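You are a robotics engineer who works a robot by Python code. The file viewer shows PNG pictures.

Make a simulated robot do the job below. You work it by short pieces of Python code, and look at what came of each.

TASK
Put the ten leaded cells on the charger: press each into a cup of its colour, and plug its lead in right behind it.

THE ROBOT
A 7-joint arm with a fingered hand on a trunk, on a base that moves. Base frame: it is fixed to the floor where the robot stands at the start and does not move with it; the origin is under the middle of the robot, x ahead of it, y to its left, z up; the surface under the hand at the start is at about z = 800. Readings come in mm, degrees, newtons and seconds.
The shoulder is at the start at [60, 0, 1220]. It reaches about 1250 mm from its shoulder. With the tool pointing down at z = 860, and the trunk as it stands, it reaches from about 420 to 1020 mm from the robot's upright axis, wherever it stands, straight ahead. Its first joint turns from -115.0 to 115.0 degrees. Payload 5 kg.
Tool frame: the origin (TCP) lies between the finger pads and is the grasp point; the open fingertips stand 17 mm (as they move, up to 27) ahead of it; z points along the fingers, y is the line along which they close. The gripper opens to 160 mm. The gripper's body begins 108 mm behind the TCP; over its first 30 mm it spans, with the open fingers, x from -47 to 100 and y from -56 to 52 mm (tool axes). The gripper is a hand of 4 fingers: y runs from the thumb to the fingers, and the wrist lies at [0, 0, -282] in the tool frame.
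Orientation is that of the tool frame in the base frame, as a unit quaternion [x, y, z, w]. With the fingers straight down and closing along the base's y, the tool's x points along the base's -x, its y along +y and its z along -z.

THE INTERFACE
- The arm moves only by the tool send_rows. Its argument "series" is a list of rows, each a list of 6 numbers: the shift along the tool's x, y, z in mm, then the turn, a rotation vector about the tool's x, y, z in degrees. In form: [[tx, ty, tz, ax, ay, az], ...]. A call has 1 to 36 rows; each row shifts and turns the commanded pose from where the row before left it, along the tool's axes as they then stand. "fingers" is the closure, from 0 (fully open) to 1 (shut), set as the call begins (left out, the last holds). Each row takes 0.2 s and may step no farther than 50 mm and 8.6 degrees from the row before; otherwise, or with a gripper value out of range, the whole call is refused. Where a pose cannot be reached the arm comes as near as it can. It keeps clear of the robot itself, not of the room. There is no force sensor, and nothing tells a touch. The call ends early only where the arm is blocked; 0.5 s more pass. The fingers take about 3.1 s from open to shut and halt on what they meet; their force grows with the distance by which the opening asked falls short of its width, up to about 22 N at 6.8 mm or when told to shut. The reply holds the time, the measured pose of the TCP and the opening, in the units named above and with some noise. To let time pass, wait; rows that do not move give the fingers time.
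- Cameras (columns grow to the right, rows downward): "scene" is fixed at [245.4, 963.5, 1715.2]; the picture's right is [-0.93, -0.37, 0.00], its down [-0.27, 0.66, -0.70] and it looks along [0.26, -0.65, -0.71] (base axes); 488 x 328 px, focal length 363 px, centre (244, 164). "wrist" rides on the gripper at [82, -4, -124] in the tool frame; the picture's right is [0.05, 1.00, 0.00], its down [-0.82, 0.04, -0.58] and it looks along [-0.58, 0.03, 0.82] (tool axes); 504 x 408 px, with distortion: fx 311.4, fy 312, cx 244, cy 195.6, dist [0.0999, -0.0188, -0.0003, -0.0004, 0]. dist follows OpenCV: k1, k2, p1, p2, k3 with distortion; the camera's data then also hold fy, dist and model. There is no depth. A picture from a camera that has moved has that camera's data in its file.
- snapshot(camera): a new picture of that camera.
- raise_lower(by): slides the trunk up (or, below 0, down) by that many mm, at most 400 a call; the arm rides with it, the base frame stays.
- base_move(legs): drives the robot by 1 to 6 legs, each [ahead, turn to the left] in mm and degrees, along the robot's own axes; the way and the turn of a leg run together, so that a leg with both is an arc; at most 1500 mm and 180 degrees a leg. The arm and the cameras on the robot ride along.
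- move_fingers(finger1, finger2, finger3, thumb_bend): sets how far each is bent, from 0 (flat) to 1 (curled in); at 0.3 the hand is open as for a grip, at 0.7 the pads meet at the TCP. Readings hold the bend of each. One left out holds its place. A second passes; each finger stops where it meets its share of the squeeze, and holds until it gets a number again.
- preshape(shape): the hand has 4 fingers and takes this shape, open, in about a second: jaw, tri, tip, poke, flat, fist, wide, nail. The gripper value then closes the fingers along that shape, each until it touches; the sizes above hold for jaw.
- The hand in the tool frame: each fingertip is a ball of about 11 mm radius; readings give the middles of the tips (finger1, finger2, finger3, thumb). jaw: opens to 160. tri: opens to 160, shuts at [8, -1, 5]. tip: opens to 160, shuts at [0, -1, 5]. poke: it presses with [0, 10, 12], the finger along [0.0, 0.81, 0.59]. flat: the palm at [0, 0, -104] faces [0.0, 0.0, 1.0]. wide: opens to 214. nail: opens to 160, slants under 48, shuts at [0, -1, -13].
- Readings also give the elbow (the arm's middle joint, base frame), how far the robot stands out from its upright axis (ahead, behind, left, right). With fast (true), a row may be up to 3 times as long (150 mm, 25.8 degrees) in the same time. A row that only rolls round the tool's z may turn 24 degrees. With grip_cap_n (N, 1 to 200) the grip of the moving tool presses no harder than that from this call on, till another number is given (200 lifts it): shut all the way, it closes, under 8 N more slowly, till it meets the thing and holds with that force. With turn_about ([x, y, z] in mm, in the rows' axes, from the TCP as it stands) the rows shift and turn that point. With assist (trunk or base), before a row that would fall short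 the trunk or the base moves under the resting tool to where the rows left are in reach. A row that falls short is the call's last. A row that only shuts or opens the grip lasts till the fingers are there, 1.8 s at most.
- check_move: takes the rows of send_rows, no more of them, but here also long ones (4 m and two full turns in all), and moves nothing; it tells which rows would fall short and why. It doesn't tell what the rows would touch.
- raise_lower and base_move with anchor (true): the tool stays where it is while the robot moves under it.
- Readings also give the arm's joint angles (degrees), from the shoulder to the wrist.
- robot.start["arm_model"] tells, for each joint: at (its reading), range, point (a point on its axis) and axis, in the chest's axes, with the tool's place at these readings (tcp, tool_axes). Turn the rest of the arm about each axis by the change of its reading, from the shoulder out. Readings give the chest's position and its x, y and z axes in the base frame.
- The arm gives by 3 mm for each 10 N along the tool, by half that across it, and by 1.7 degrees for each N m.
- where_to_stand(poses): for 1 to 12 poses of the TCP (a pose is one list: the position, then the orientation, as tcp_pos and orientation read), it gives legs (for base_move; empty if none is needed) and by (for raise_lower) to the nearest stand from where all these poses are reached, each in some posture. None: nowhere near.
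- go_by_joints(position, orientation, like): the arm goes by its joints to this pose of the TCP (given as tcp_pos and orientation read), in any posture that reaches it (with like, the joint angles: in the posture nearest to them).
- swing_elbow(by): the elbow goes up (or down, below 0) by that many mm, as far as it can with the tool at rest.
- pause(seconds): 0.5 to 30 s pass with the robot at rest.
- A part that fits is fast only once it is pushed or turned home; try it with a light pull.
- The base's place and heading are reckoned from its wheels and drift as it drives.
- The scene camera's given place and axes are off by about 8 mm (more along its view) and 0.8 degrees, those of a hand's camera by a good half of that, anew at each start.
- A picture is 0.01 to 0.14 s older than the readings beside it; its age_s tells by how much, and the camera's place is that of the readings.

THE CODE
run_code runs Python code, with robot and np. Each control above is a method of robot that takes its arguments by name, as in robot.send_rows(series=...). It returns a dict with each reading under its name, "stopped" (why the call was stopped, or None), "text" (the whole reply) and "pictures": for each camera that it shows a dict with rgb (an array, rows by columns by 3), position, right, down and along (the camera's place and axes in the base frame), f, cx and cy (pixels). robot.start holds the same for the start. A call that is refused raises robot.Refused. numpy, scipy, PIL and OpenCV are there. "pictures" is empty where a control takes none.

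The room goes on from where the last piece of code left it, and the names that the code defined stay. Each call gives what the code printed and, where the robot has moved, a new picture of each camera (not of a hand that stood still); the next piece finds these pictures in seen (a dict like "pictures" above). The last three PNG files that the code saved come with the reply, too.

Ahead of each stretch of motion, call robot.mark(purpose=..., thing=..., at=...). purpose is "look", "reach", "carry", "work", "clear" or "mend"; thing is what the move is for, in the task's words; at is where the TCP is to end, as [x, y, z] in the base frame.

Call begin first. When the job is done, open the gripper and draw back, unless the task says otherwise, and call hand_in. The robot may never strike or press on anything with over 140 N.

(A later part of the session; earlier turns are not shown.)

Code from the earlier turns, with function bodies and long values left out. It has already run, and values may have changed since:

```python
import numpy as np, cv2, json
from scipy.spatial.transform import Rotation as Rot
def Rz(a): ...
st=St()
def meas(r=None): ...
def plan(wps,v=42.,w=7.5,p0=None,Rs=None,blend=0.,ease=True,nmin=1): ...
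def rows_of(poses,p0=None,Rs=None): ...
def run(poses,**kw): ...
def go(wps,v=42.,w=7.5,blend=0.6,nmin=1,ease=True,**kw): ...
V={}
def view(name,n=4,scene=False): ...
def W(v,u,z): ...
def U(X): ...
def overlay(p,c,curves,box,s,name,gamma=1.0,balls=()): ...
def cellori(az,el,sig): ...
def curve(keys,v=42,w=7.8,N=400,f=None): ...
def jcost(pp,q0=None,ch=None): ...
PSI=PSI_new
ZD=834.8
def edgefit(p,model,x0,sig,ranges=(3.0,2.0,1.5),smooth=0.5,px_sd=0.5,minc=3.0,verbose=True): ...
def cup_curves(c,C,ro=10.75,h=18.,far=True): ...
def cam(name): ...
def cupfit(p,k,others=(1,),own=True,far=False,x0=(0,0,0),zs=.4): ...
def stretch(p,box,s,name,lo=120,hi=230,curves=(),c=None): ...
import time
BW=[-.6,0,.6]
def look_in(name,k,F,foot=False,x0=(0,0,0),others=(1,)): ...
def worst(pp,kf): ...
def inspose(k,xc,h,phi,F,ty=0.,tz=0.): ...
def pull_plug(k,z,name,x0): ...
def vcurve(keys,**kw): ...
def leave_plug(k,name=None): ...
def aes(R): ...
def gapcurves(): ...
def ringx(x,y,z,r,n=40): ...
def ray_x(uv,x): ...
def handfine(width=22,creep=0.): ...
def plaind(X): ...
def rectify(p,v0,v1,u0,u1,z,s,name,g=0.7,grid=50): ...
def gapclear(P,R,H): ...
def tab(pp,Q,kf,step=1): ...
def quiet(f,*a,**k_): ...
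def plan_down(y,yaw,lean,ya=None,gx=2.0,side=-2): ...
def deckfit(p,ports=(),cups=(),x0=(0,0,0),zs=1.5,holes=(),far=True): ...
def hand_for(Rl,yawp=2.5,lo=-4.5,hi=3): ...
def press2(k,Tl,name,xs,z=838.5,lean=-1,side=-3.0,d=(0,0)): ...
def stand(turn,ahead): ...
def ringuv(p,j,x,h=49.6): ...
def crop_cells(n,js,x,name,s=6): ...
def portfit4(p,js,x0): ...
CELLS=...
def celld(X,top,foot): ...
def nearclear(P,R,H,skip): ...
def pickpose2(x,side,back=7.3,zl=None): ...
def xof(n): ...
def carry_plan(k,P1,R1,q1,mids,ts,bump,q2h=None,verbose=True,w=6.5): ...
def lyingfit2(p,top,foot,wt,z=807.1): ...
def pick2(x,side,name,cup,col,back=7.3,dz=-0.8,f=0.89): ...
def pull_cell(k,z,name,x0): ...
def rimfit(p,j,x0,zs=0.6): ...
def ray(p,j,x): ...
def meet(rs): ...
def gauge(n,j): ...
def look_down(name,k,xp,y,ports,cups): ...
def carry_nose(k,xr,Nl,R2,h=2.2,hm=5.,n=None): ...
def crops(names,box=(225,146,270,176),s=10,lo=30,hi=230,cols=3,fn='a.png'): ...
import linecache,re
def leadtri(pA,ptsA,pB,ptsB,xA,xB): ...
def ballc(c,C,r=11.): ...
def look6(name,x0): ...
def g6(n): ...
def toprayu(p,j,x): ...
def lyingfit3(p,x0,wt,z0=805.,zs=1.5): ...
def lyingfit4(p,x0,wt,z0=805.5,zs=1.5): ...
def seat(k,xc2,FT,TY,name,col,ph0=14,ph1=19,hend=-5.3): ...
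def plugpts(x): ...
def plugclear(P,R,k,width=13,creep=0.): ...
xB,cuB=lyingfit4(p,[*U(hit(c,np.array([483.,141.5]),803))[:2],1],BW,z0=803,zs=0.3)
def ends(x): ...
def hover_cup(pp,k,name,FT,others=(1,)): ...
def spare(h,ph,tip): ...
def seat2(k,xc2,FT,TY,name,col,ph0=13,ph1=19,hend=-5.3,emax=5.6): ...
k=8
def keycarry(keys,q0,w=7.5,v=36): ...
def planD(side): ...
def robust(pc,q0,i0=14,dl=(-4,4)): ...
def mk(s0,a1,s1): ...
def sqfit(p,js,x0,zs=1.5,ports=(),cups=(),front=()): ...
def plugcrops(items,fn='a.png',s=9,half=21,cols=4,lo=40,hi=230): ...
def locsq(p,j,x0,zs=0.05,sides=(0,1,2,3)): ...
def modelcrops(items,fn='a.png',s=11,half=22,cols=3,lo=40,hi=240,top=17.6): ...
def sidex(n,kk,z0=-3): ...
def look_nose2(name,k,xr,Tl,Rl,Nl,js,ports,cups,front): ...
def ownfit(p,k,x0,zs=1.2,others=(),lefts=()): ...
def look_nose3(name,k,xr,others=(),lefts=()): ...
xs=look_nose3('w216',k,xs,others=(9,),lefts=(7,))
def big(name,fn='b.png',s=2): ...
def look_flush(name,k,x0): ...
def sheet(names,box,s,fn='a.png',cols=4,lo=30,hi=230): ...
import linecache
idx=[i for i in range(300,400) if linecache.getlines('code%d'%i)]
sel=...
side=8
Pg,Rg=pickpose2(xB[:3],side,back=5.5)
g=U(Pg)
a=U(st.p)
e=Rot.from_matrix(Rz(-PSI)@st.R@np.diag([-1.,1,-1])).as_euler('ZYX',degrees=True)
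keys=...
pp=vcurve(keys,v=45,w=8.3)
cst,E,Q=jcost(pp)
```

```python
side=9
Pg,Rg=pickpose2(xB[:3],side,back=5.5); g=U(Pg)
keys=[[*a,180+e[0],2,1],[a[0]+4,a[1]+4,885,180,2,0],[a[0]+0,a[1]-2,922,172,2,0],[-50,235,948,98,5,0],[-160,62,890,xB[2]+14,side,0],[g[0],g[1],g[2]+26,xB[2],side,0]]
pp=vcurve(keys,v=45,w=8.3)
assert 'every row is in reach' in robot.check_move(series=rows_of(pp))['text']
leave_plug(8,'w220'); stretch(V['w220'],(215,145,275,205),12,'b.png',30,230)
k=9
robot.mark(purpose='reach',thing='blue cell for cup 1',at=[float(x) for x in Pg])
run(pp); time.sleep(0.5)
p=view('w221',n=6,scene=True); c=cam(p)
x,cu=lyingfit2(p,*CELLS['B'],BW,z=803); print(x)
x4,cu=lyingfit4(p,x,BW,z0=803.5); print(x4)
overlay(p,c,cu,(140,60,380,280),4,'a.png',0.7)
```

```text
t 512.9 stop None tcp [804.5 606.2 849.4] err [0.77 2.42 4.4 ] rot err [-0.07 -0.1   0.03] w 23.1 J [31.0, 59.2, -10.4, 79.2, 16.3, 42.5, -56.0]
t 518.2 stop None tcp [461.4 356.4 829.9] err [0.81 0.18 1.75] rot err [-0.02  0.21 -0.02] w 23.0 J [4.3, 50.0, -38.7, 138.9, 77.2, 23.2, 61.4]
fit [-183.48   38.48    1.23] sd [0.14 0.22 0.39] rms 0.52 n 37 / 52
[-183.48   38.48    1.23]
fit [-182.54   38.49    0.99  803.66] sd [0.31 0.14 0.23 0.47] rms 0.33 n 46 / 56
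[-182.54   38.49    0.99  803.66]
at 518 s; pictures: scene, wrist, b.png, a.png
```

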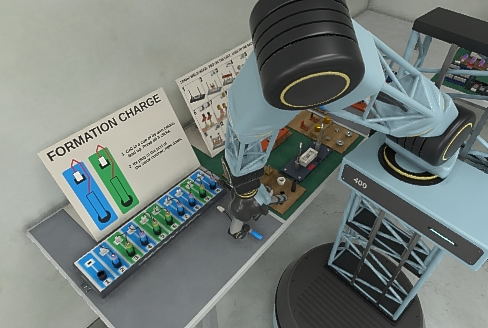

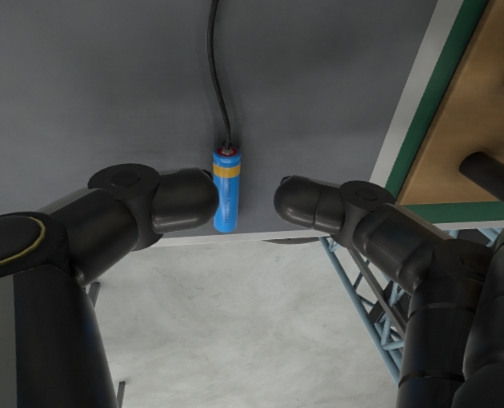

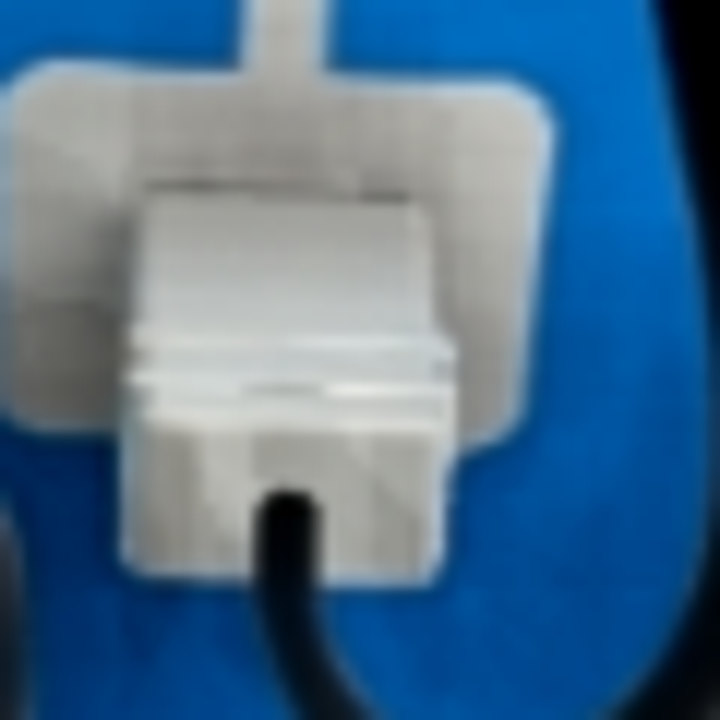

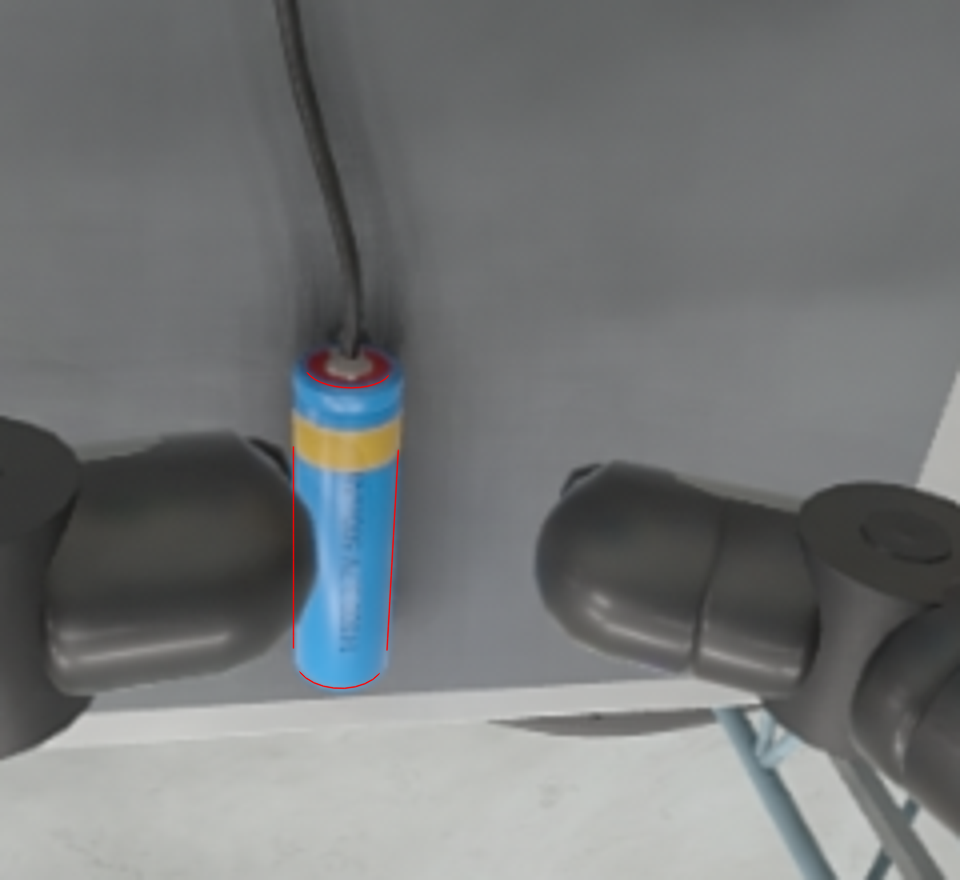

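```python
x=np.array([-182.6,38.5,1.0])
y=pick2(x,side,'w222',1,'blue',back=5.5,dz=-1.7); print(y)
```

```text
t 519.2 stop None tcp [461.1 362.3 801.5] err [0.25 2.38 1.05] rot err [ 0.08  0.07 -0.01] w 17.8 J [6.2, 53.1, -35.3, 137.5, 83.4, 21.9, 56.8]
t 520.5 stop None tcp [461.  362.1 801.9] err [0.15 2.18 1.45] rot err [ 0.08  0.07 -0.01] w 7.9 J [6.3, 53.0, -35.3, 137.5, 83.4, 21.9, 56.7]
t 521.6 stop None tcp [460.6 360.7 825.2] err [-0.25  0.78  0.75] rot err [ 0.08  0.07 -0.01] w 7.5 J [4.4, 50.5, -38.0, 138.7, 78.3, 23.0, 60.8]
fit [-43.65  -1.82  -3.38   0.     0.01] sd [0.4  0.07 0.35 0.   0.01] rms 0.18 n 66 / 68
[[29.4, 100.1, 2.2], [-0.1, 13.2, -11.5], [-29.9, 100.0, 1.7], [0.9, -16.9, -14.5]]
[-43.65  -1.82  -3.38   0.     0.01]
at 522 s; pictures: scene, wrist, a.png
```

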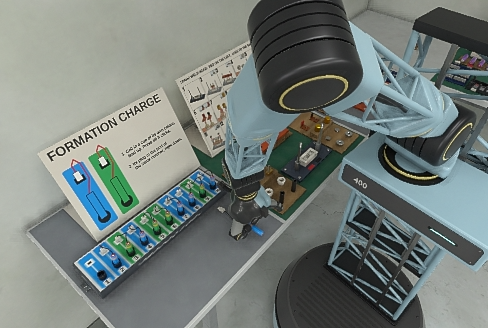

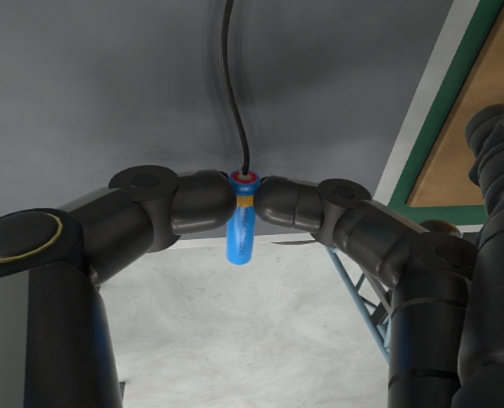

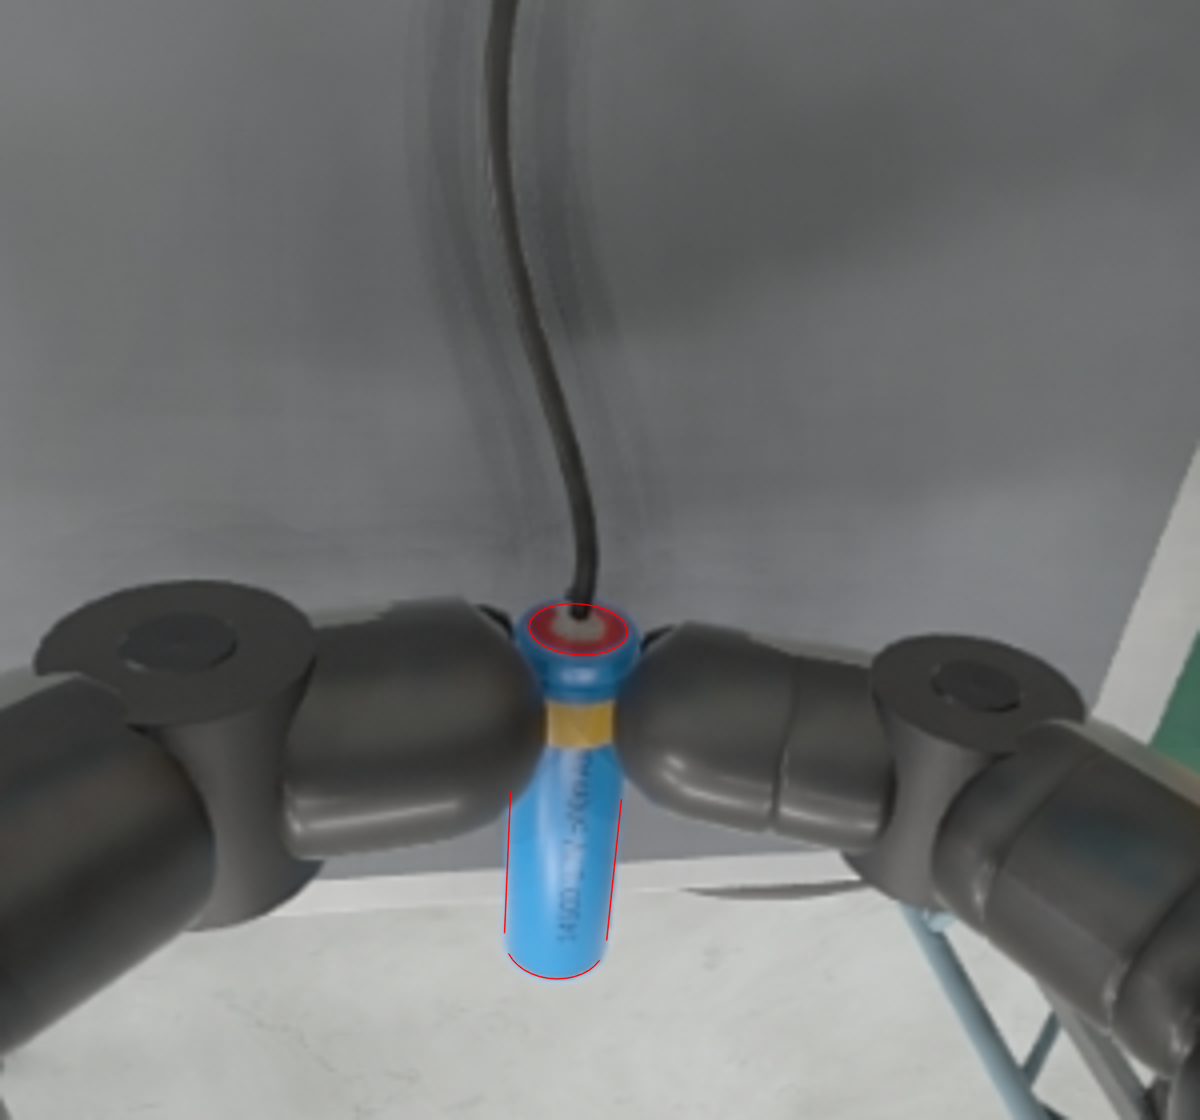

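```python
FT=y[:3].copy(); TY=y[3]; q1=np.array(st.last['joint angles'])
mids=[(-172,43,890),(-152,85,942),(-122,250,964),(-58,404,972)]; ts=[0,.14,.3,.54,.8,1]
for b in ([0,0,0,0,-10,-12,6],[0,0,0,0,-10,-12,9],[0,0,0,0,-14,-12,10],[0,0,0,0,-10,-12,14]):
    pp,Q=carry_plan(k,st.p.copy(),st.R,q1,mids,ts,b,q2h=[-15,78,-38,100,114,-55,74])
pp,Q=carry_plan(k,st.p.copy(),st.R,q1,mids,ts,[0,0,0,0,-10,-12,9],q2h=[-15,78,-38,100,114,-55,74])
tab(pp,Q,8); print(robot.check_move(series=rows_of(pp))['text']); print(robust(pp,q1,i0=10,dl=(-8,8))[0])
```

```text
[0, 0, 0, 0, -10, -12, 6] 20 1368 0.6 J4 145.0 step 10.0 end [-10.  78. -31.  82. 115. -69.  60.] sig -71.0 -9.0 at76 -58.0
[0, 0, 0, 0, -10, -12, 9] 20 1543 0.3 J4 145.0 step 11.0 end [-12.  79. -34.  82. 118. -66.  58.] sig -65.0 -9.0 at76 -52.0
[0, 0, 0, 0, -14, -12, 10] 20 1420 0.3 J4 145.0 step 11.0 end [ -9.  77. -29.  82. 113. -70.  60.] sig -79.0 -9.0 at76 -60.0
[0, 0, 0, 0, -10, -12, 14] 20 1977 0.1 J4 145.0 step 13.0 end [-20.  85. -47.  82. 133. -58.  51.] sig -46.0 -9.0 at76 -38.0
[0, 0, 0, 0, -10, -12, 9] 20 1543 0.3 J4 145.0 step 11.0 end [-12.  79. -34.  82. 118. -66.  58.] sig -65.0 -9.0 at76 -52.0
0 [-186.   36.  837.] [  3.  49. -39. 140.  79.  21.  61.] el 3 sig -9 azx 1 36 table
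1 [-179.   39.  866.] [ -2.  45. -41. 142.  81.  15.  62.] el 9 sig -9 azx 1 65 table
2 [-172.   43.  891.] [ -6.  42. -42. 144.  84.   9.  61.] el 15 sig -10 azx 2 90 table
3 [-164.   53.  913.] [ -6.  38. -39. 145.  90.  -0.  56.] el 21 sig -10 azx 3 111 table
4 [-158.   68.  931.] [-10.  37. -38. 145.  82.  -7.  67.] el 27 sig -11 azx 6 128 table
5 [-152.   85.  942.] [-14.  38. -39. 145.  83. -12.  67.] el 32 sig -14 azx 9 136 leads
6 [-146.  106.  948.] [-17.  40. -38. 143.  84. -17.  68.] el 37 sig -17 azx 14 136 leads
7 [-142.  133.  953.] [-20.  43. -38. 141.  85. -21.  68.] el 42 sig -21 azx 19 138 leads
8 [-138.  165.  957.] [-23.  46. -37. 138.  86. -26.  68.] el 47 sig -25 azx 25 135 leads
9 [-133.  197.  960.] [-25.  49. -37. 135.  88. -30.  68.] el 52 sig -29 azx 30 132 leads
10 [-127.  229.  962.] [-27.  52. -37. 132.  90. -34.  68.] el 56 sig -33 azx 35 128 leads
11 [-119.  261.  965.] [-27.  56. -37. 128.  92. -37.  68.] el 61 sig -38 azx 40 122 leads
12 [-110.  293.  967.] [-27.  59. -37. 123.  94. -41.  67.] el 65 sig -42 azx 44 115 leads
13 [-101.  324.  969.] [-27.  62. -37. 118.  96. -44.  67.] el 69 sig -46 azx 48 107 leads
14 [-90. 355. 970.] [-26.  65. -37. 113.  99. -46.  66.] el 73 sig -49 azx 50 98 leads
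15 [-77. 385. 971.] [-25.  68. -37. 107. 102. -50.  65.] el 78 sig -52 azx 52 88 leads
16 [-55. 405. 972.] [-22.  71. -37. 100. 107. -54.  63.] el 82 sig -57 azx 53 72 leads
17 [-32. 412. 963.] [-18.  74. -36.  93. 112. -59.  61.] el 86 sig -65 azx 56 52 leads
18 [ -9. 414. 944.] [-14.  78. -35.  85. 117. -64.  59.] el 89 sig -77 azx 62 25 leads
19 [ -0. 412. 935.] [-12.  79. -34.  82. 118. -66.  58.] el 90 sig -27 azx 10 14 leads
every row is in reach
fingertips at the last pose, as now bent (base frame): [[701.0, 578.0, 967.0], [739.0, 657.0, 938.0], [701.0, 578.0, 907.0], [755.0, 683.0, 938.0]]
[(np.float64(1543.4052896426713), np.float64(10.6186026396986), np.float64(-34.415001089241564)), (np.float64(-3.7694922464369682), np.float64(7.88988465259807), np.float64(-36.69592525967558)), (np.float64(4.340291044603738), np.float64(7.889980812780095), np.float64(-31.64856574943777))]
at 522 s; pictures: scene, wrist
```

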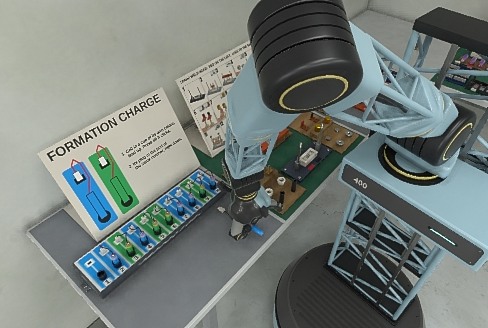

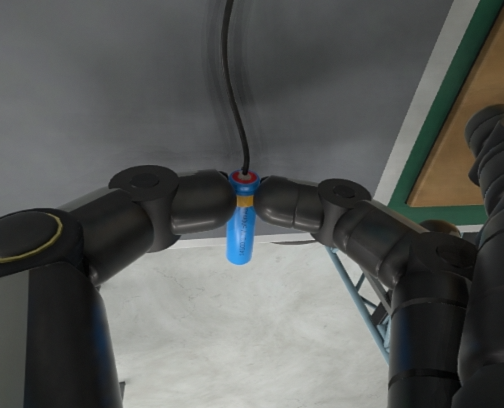

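```python
names=[]
for i in range(100,360):
    for l in linecache.getlines('code%d'%i):
        if 'pick2(' in l and 'def ' not in l: print(i,l.strip()[:140]); names+=re.findall(r"'(w\d+)'",l)
print(names)
sheet(names+['w222'],(150,0,350,280),2,cols=4,lo=0,hi=200)
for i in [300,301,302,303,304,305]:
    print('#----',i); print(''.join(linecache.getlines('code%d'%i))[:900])
```

```text
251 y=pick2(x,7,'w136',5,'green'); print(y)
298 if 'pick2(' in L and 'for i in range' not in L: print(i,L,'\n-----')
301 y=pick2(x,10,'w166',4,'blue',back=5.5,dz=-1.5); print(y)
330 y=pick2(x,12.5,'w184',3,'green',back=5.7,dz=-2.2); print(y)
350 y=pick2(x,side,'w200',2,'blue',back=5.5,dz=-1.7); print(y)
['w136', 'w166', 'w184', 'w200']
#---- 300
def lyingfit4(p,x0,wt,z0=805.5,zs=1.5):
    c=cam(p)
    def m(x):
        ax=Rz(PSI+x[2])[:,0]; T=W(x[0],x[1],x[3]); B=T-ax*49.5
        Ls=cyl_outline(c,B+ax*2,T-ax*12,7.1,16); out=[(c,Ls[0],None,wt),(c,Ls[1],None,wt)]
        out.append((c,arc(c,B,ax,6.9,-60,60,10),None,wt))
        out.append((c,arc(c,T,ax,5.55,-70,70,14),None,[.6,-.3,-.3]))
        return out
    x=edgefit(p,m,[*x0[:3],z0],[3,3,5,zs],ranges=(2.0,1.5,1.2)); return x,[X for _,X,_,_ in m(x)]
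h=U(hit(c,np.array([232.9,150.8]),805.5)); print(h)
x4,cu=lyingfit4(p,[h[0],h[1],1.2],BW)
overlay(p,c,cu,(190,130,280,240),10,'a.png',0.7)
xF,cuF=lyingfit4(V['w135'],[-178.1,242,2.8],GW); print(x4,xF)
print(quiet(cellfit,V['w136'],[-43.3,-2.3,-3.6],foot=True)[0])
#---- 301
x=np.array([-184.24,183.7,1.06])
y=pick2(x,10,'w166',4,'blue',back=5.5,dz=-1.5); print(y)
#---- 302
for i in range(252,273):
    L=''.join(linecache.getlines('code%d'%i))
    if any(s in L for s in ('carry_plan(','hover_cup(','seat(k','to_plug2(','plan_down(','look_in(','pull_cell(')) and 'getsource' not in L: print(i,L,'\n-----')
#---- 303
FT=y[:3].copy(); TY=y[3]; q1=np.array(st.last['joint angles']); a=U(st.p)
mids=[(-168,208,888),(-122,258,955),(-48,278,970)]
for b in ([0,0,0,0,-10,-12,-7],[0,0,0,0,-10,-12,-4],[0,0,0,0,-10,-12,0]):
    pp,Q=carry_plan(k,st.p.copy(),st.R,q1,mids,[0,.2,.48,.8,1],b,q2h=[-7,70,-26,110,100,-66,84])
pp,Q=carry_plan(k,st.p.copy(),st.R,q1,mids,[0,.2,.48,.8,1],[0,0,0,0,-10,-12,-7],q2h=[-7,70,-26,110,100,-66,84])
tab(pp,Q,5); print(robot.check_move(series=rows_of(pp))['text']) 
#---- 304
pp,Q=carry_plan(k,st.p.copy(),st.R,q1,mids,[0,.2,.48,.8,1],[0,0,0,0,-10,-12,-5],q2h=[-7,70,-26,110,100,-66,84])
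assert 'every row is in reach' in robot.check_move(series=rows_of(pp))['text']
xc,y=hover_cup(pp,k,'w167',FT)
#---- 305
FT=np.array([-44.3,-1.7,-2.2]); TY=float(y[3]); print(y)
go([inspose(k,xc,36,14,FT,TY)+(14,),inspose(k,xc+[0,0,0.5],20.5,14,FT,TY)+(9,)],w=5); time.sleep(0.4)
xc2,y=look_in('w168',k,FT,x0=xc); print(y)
at 522 s; pictures: a.png
```

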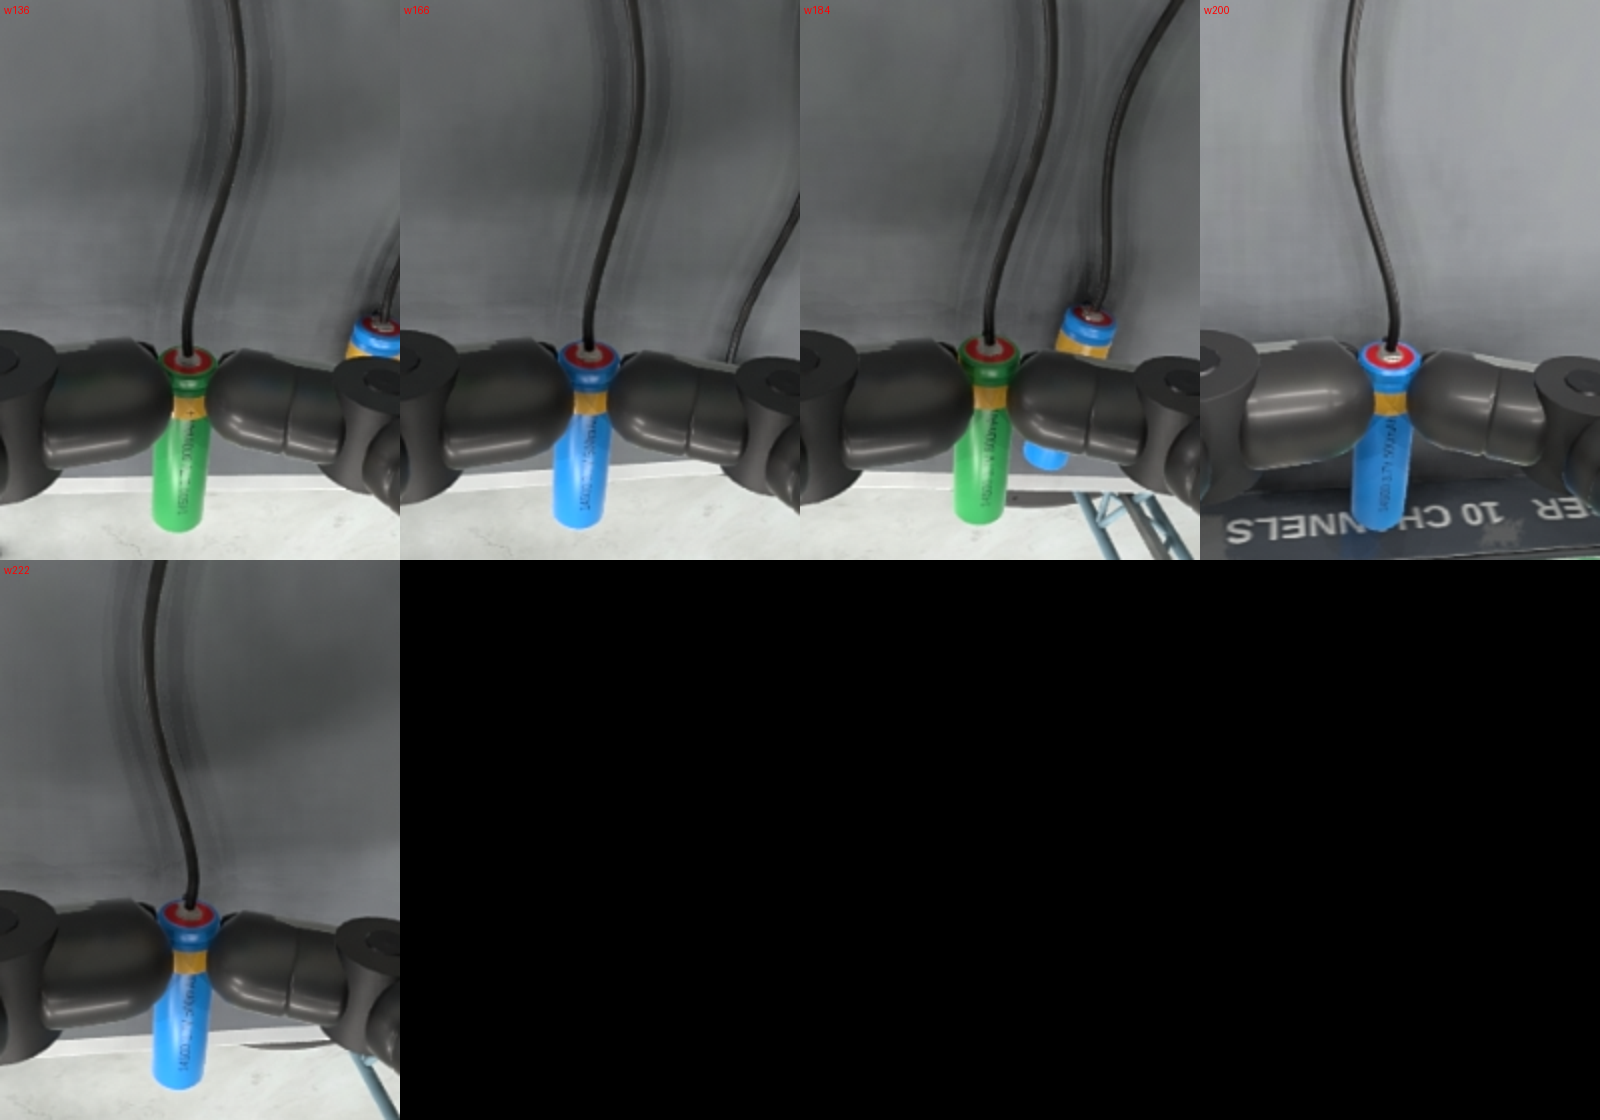

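```python
gk=U(st.p)
print(np.abs(cellori(1,0,-side)-st.R).max())
c_=[]
for (a0,e0_,s0),(a1,e1,s1),(a2,s2),(a3,s3) in [((10,30,-11),(28,52,-19),(28,-30),(26,-43)),((10,30,-12),(26,54,-22),(30,-32),(28,-45)),((9,30,-13),(28,54,-25),(34,-35),(32,-49)),((9,32,-14),(30,56,-28),(36,-38),(36,-53))]:
    K2=[[*gk,1,0,-side],[-173,43,888,2,13,-side],[-152,88,942,a0,e0_,s0],[-122,250,964,a1,e1,s1],[-62,401,972,a2,76,s2],[0,412,935,a3,90,s3]]
    pc=curve(K2,v=36,w=7.5); res,Qc=robust(pc,q1,i0=8,dl=(-8,8)); print((a1,s1),(a2,s2),len(pc),np.round(res,1).tolist(),Qc[:,3].max().round(),np.round(Qc[-1])); c_.append((pc,Qc))
tab(*c_[1],8)
```

```text
0.0
(28, -19) (28, -30) 18 [[3436.7, 20.7, -50.1], [-0.4, 9.0, -49.4], [0.2, 9.1, -50.4]] 145.0 [-21.  87. -50.  82. 137. -56.  49.]
(26, -22) (30, -32) 18 [[1552.6, 10.0, -32.5], [-4.5, 8.4, -35.2], [4.9, 8.4, -29.4]] 145.0 [-11.  78. -33.  82. 117. -67.  59.]
(28, -25) (34, -35) 18 [[1521.0, 8.8, -41.1], [-2.6, 8.4, -42.2], [3.5, 8.4, -39.5]] 145.0 [-16.  82. -41.  82. 126. -61.  55.]
(30, -28) (36, -38) 18 [[1426.7, 8.5, -38.7], [-3.3, 8.4, -40.3], [4.0, 8.4, -36.6]] 145.0 [-15.  81. -39.  82. 123. -63.  56.]
0 [-185.   36.  838.] [  3.  49. -39. 140.  79.  21.  61.] el 3 sig -9 azx 1 37 table
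1 [-177.   40.  872.] [ -2.  44. -41. 143.  80.  15.  62.] el 9 sig -9 azx 2 71 table
2 [-169.   48.  902.] [ -6.  40. -42. 145.  85.   7.  59.] el 17 sig -9 azx 3 100 table
3 [-160.   65.  926.] [ -8.  36. -38. 145.  79.  -3.  66.] el 23 sig -10 azx 6 123 table
4 [-152.   87.  942.] [-10.  35. -36. 145.  78. -12.  68.] el 30 sig -12 azx 10 129 leads
5 [-145.  118.  950.] [-12.  37. -34. 143.  77. -18.  71.] el 36 sig -14 azx 14 129 leads
6 [-139.  153.  955.] [-16.  39. -34. 141.  79. -23.  71.] el 41 sig -16 azx 18 129 leads
7 [-134.  187.  959.] [-18.  42. -34. 138.  81. -26.  71.] el 46 sig -18 azx 22 130 leads
8 [-128.  222.  962.] [-20.  45. -34. 134.  84. -29.  70.] el 50 sig -20 azx 24 127 leads
9 [-120.  256.  964.] [-21.  48. -34. 130.  87. -33.  69.] el 55 sig -22 azx 26 122 leads
10 [-112.  291.  967.] [-22.  51. -33. 125.  91. -36.  67.] el 59 sig -24 azx 27 115 leads
11 [-102.  325.  969.] [-22.  54. -33. 120.  94. -39.  65.] el 63 sig -26 azx 28 108 leads
12 [-91. 358. 970.] [-21.  58. -33. 114.  97. -42.  63.] el 67 sig -27 azx 29 100 leads
13 [-75. 389. 972.] [-20.  62. -33. 108. 101. -47.  62.] el 72 sig -30 azx 30 88 leads
14 [-53. 404. 970.] [-19.  66. -34. 101. 105. -52.  62.] el 78 sig -34 azx 30 71 leads
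15 [-31. 409. 958.] [-16.  71. -33.  94. 110. -58.  61.] el 84 sig -38 azx 29 47 leads
16 [ -9. 412. 941.] [-13.  76. -33.  86. 115. -65.  59.] el 88 sig -43 azx 28 23 leads
17 [ -0. 412. 935.] [-11.  78. -33.  82. 117. -67.  59.] el 90 sig -45 azx 28 14 leads
at 522 s; pictures: none, as the robot has not moved
```

```python
pp,Q=c_[1]
x0_=np.array([-1,2.6,-3.5])
ins=plan([inspose(k,x0_,36,15,FT,TY)+(14,),inspose(k,x0_,21,15,FT,TY)+(9,),inspose(k,x0_,-5,19,FT,TY)+(9,)],w=5,p0=pp[-1][0],Rs=pp[-1][1])
cst,E,Q2=jcost(ins,q0=Q[-1]); print(cst,E,np.round(Q2[-1]))
t_=robot.check_move(series=rows_of(pp+ins))['text']; print(t_[:100]); assert 'every row is in reach' in t_
xc,y=hover_cup(pp,k,'w223',FT,others=())
```

```text
35.81936326807588 0.0008842107158325785 [ -8.  84. -29.  74. 117. -72.  59.]
every row is in reach
fingertips at the last pose, as now bent (base frame): [[701.0, 582.0, 903.0],
t 525.8 stop None tcp [758.  661.2 937.6] err [1.44 1.58 2.6 ] rot err [-0.14 -0.05  0.15] w 7.5 J [-10.4, 77.5, -31.5, 82.3, 115.2, -67.9, 59.4]
fit [-1.81  2.19 -3.92] sd [0.38 0.14 0.59] rms 0.32 n 56 / 56
fit [-43.22  -1.35  -2.73   0.     0.02] sd [0.47 0.14 0.49 0.   0.01] rms 0.45 n 56 / 68
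[-43.22  -1.35  -2.73   0.     0.02]
at 526 s; pictures: scene, wrist, a.png
```

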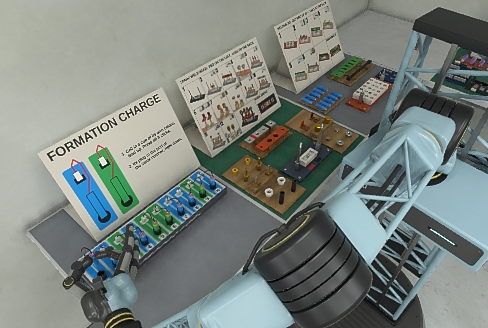

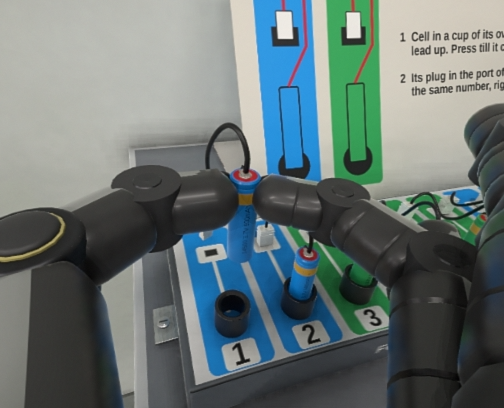

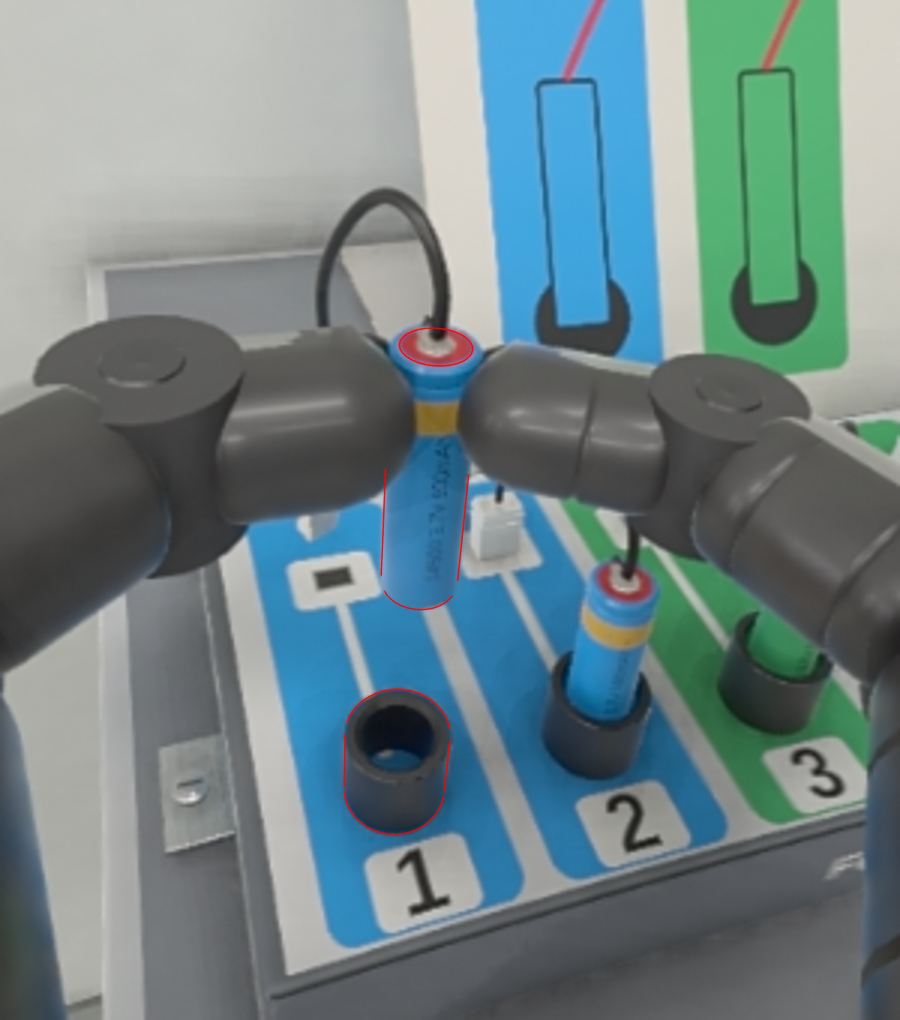

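```python
FT=np.array([-43.4,-1.6,-2.8]); TY=0.003; xc=np.array([-1.3,2.4,-3.6])
go([inspose(k,xc,36,15,FT,TY)+(14,),inspose(k,xc,21,15,FT,TY)+(9,)],w=5); time.sleep(0.4)
xc2,y=look_in('w224',k,FT,x0=xc,others=()); print(y,st.last['fingertips'])
```

```text
t 527.8 stop None tcp [759.5 662.9 898.6] err [1.26 1.45 3.  ] rot err [-0.12  0.03  0.35] w 5.1 J [-10.5, 81.3, -31.4, 80.6, 114.8, -66.7, 61.6]
fit [-0.18  2.1  -4.59] sd [0.82 0.26 1.16] rms 0.45 n 36 / 36
fit [-43.43  -1.17  -2.77   0.     0.02] sd [0.4  0.12 0.55 0.   0.01] rms 0.33 n 43 / 54
foot rel deck [-1.2  -0.12 21.96] with F [-1.12  0.3  21.99]
[-43.43  -1.17  -2.77   0.     0.02] [[29.4, 100.1, 2.2], [0.8, 13.2, -10.6], [-29.9, 100.0, 1.7], [0.0, -15.3, -14.0]]
at 528 s; pictures: scene, wrist, a.png
```

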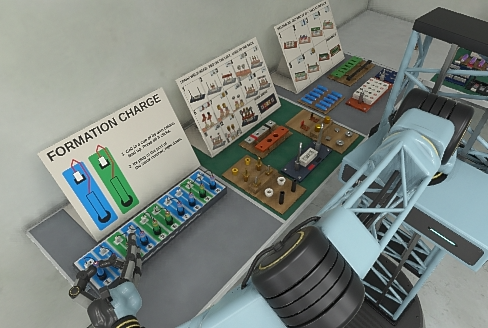

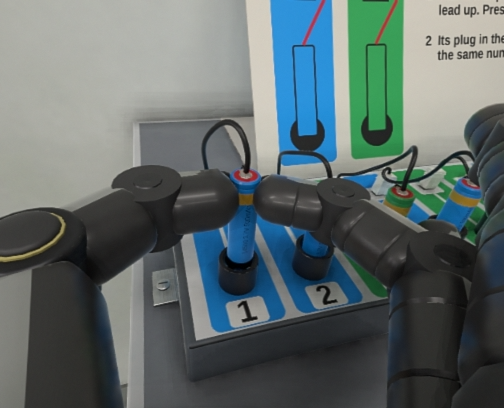

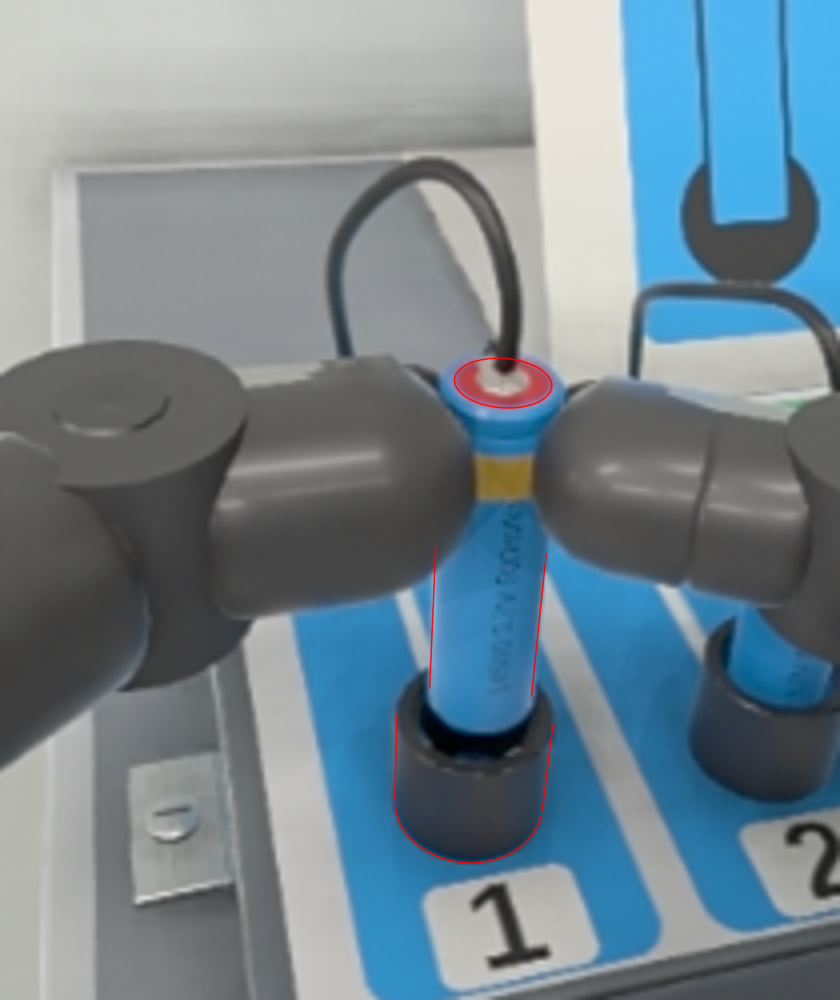

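```python
p=V['w224']; c=cam(p)
for n in ('w168','w186','w202','w224'): print(n,V[n]['width'],V[n]['tips'][[1,3]].tolist(),U(V[n]['meas'][0])-U(V[n]['cmd'][0]))
for z0 in (-3.3,-3.8,-4.3): 
    xa,cu=cupfit(p,k,others=(),zs=0.05,x0=(-1,2.2,z0))
def m(x):
    out=cup_curves(c,W(*(x+[0,46*k,ZD])),10.77,17.8,False)
    o2=cup_curves(c,W(*(x+[0,46*(k-1),ZD])),10.77,17.8,False)
    return out+o2
xb=edgefit(p,m,xa,[1.5,1.5,1.5],ranges=(2,1.5,1.5))
overlay(p,c,[X for _,X,_,_ in m(xb)],(200,210,350,310),7,'a.png',0.7)
sheet(['w168','w186','w202','w224'],(205,160,285,300),5,fn='b.png',lo=0,hi=220)
```

```text
w168 5.8 [[-0.2, 13.5, -12.4], [0.5, -16.9, -13.9]] [0.93 1.25 1.87]
w186 6.0 [[0.4, 13.1, -12.3], [-0.3, -16.6, -13.9]] [-0.88  2.    2.8 ]
w202 6.2 [[0.6, 12.5, -11.5], [0.1, -17.0, -14.5]] [0.31 1.39 2.39]
w224 5.1 [[0.8, 13.2, -10.6], [0.0, -15.3, -14.0]] [0.75 1.77 3.  ]
fit [-1.09  2.36 -3.3 ] sd [0.11 0.08 0.05] rms 0.48 n 36 / 36
fit [-0.73  2.25 -3.8 ] sd [0.11 0.08 0.05] rms 0.44 n 36 / 36
fit [-0.38  2.15 -4.3 ] sd [0.11 0.08 0.05] rms 0.43 n 36 / 36
fit [-0.78  2.25 -3.59] sd [0.3  0.15 0.41] rms 0.53 n 71 / 72
at 528 s; pictures: a.png, b.png
```

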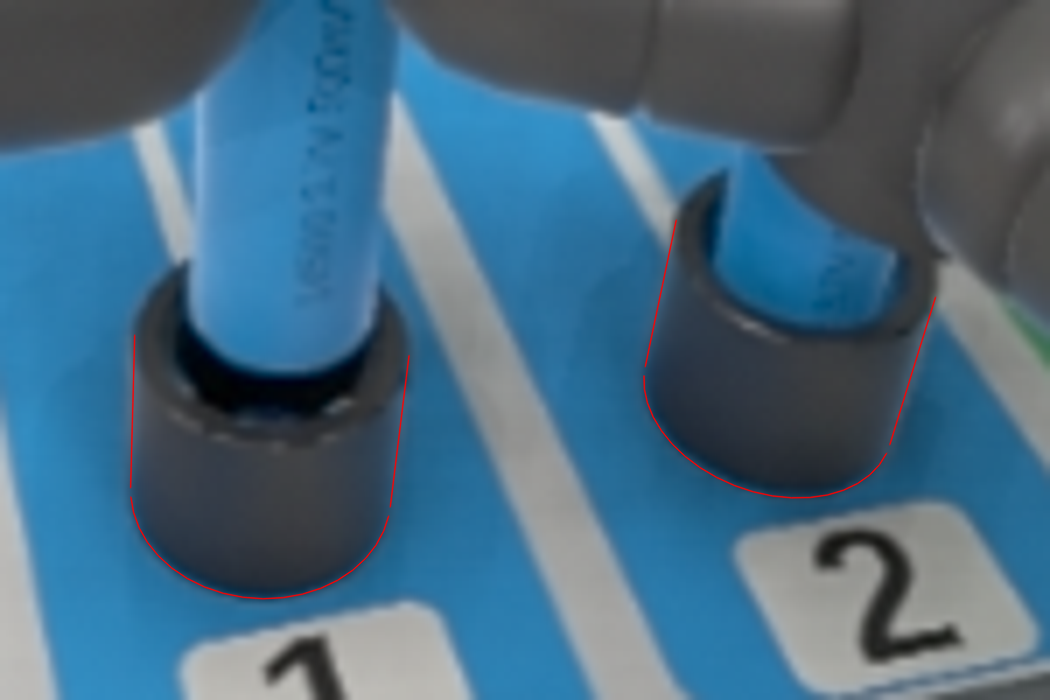

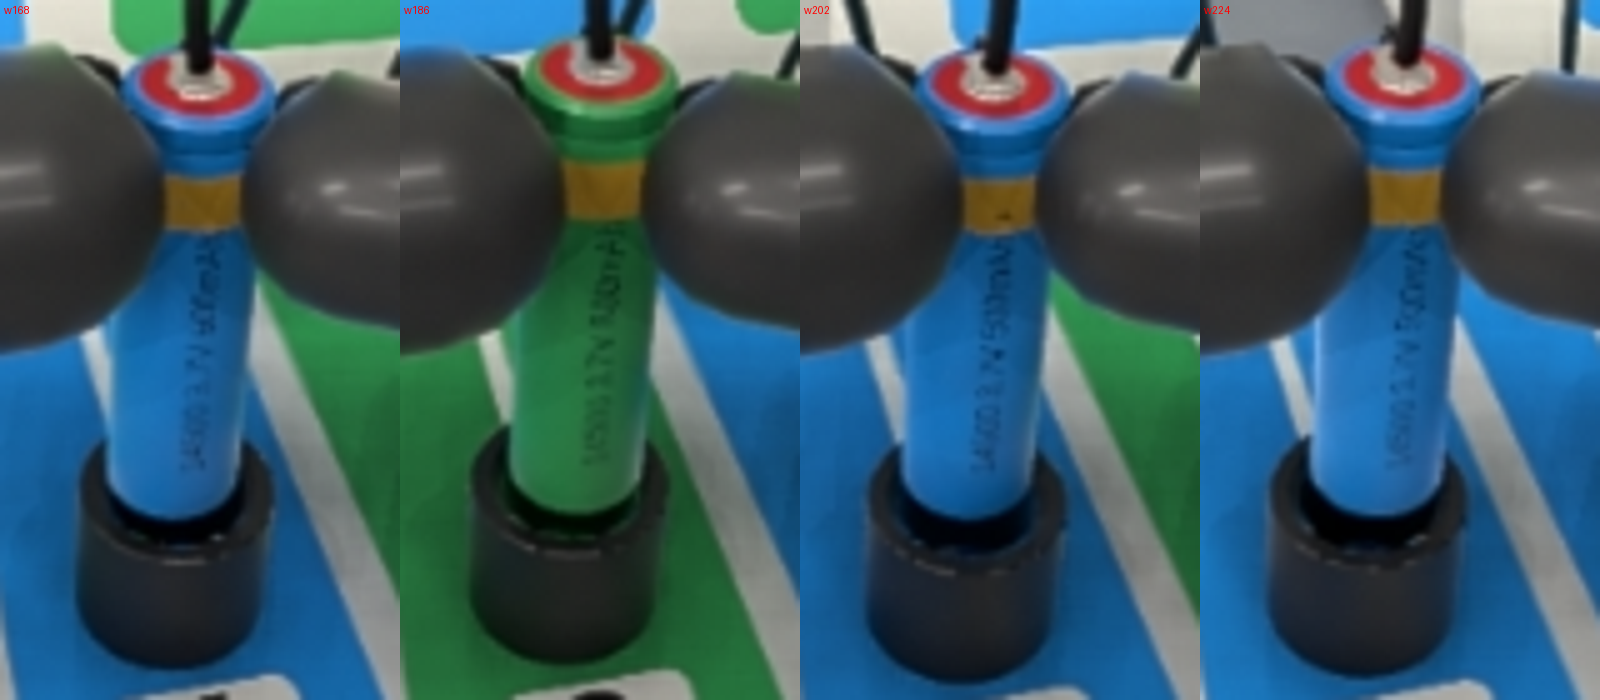

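```python
FT=np.array([-43.4,-1.2,-2.7]); TY=0.002; xc2=np.array([-0.8,2.25,-3.6])
xs=seat(k,xc2,FT,TY,'w225','blue',ph0=15); print(xs,gauge('w225',0),gauge('w203',0),gauge('w204',0))
for n in ('w203','w204','w187','w188','w225'): print(n,U(V[n]['cmd'][0]),U(V[n]['meas'][0]))
```

```text
t 529.0 stop None tcp [759.4 662.3 886.9] err [0.79 0.91 3.5 ] rot err [ 0.24 -0.03  0.19] w 5.3 J [-8.4, 83.0, -29.9, 75.7, 118.0, -70.6, 58.5]
t 530.8 stop None tcp [759.1 663.1 876.8] err [0.49 1.71 7.5 ] rot err [0.06 0.15 0.42] w 2.8 J [-8.2, 84.1, -29.6, 74.7, 118.0, -70.9, 58.9]
fit [-1.33  2.71 -6.93] sd [0.69 0.28 0.85] rms 0.46 n 35 / 36
fit [ 0.16  0.38 49.17] sd [0.41 0.18 0.28] rms 0.25 n 32 / 32
fit [ 0.26  0.42 49.53] sd [0.47 0.4  0.32] rms 0.33 n 32 / 32
top vs neighbour -0.35341281308698314 [[30.8, 93.7, 4.3], [-0.1, 12.7, -10.7], [-30.0, 94.4, 5.5], [0.3, -15.4, -12.8]]
[  1.39 414.32 869.3 ]
[-1.33  2.71 -6.93] (np.float64(203.89), np.float64(272.68), np.float64(68.79)) (np.float64(204.02), np.float64(272.9), np.float64(68.88)) (np.float64(204.04), np.float64(272.52), np.float64(68.49))
w203 [  0.75 367.84 869.86] [  1.75 370.05 874.8 ]
w204 [  0.75 367.84 874.35] [  1.56 369.98 874.9 ]
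w187 [  1.96 322.18 867.91] [  1.94 323.72 875.6 ]
w188 [  1.96 322.18 872.9 ] [  1.94 323.72 875.7 ]
w225 [  1.39 414.32 869.3 ] [  1.33 416.09 876.8 ]
at 532 s; pictures: scene, wrist, a.png
```

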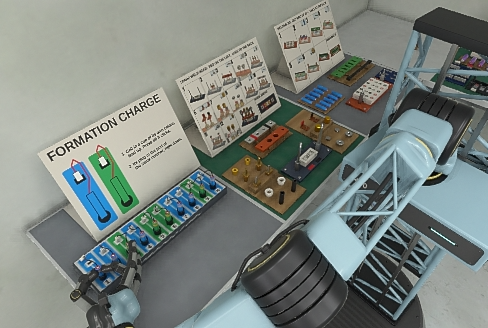

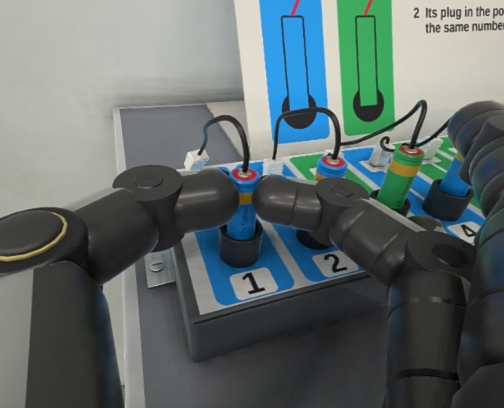

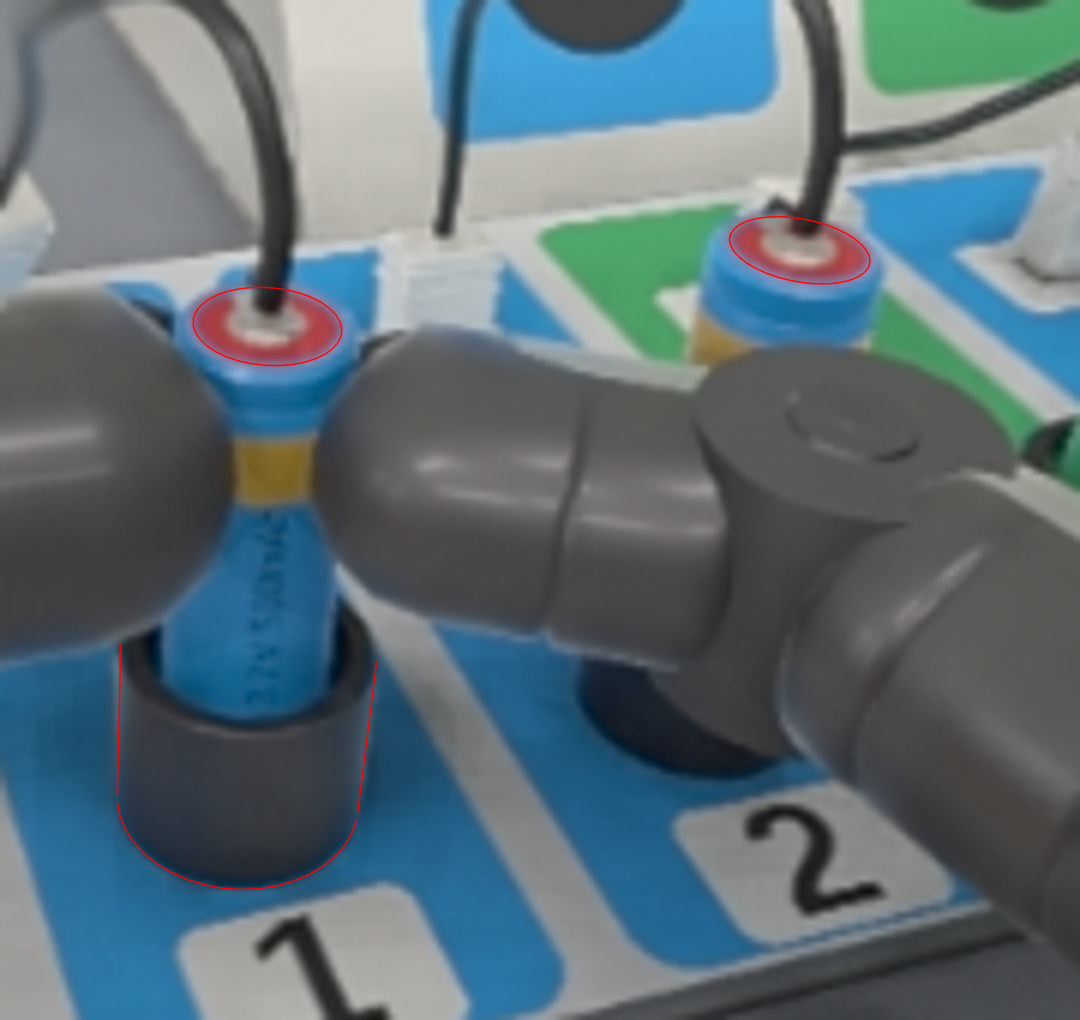

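```python
xs2=pull_cell(k,873.6,'w226',xc2+[0,0,0.5]); print(xs2,gauge('w225',0),gauge('w226',0))
stretch(V['w226'],(170,105,260,195),10,'b.png',30,250)
```

```text
t 532.6 stop None tcp [759.1 662.9 876.9] err [0.49 1.51 3.3 ] rot err [ 0.14 -0.13  0.24] w 2.8 J [-8.2, 83.8, -29.6, 75.1, 117.9, -70.7, 59.0]
fit [-1.23  2.83 -2.82] sd [0.6  0.25 0.75] rms 0.41 n 35 / 36
fit [ 0.17  0.32 49.25] sd [0.42 0.19 0.29] rms 0.25 n 32 / 32
fit [ 0.34  0.24 49.46] sd [0.54 0.45 0.36] rms 0.31 n 32 / 32
top vs neighbour -0.21376485793099675 [[30.8, 93.7, 4.3], [-0.1, 12.7, -10.7], [-30.0, 94.4, 5.5], [0.3, -15.4, -12.8]]
hand rose 0.10000000000002274
[-1.23  2.83 -2.82] (np.float64(203.89), np.float64(272.68), np.float64(68.79)) (np.float64(203.97), np.float64(272.72), np.float64(68.75))
at 533 s; pictures: scene, wrist, a.png, b.png
```

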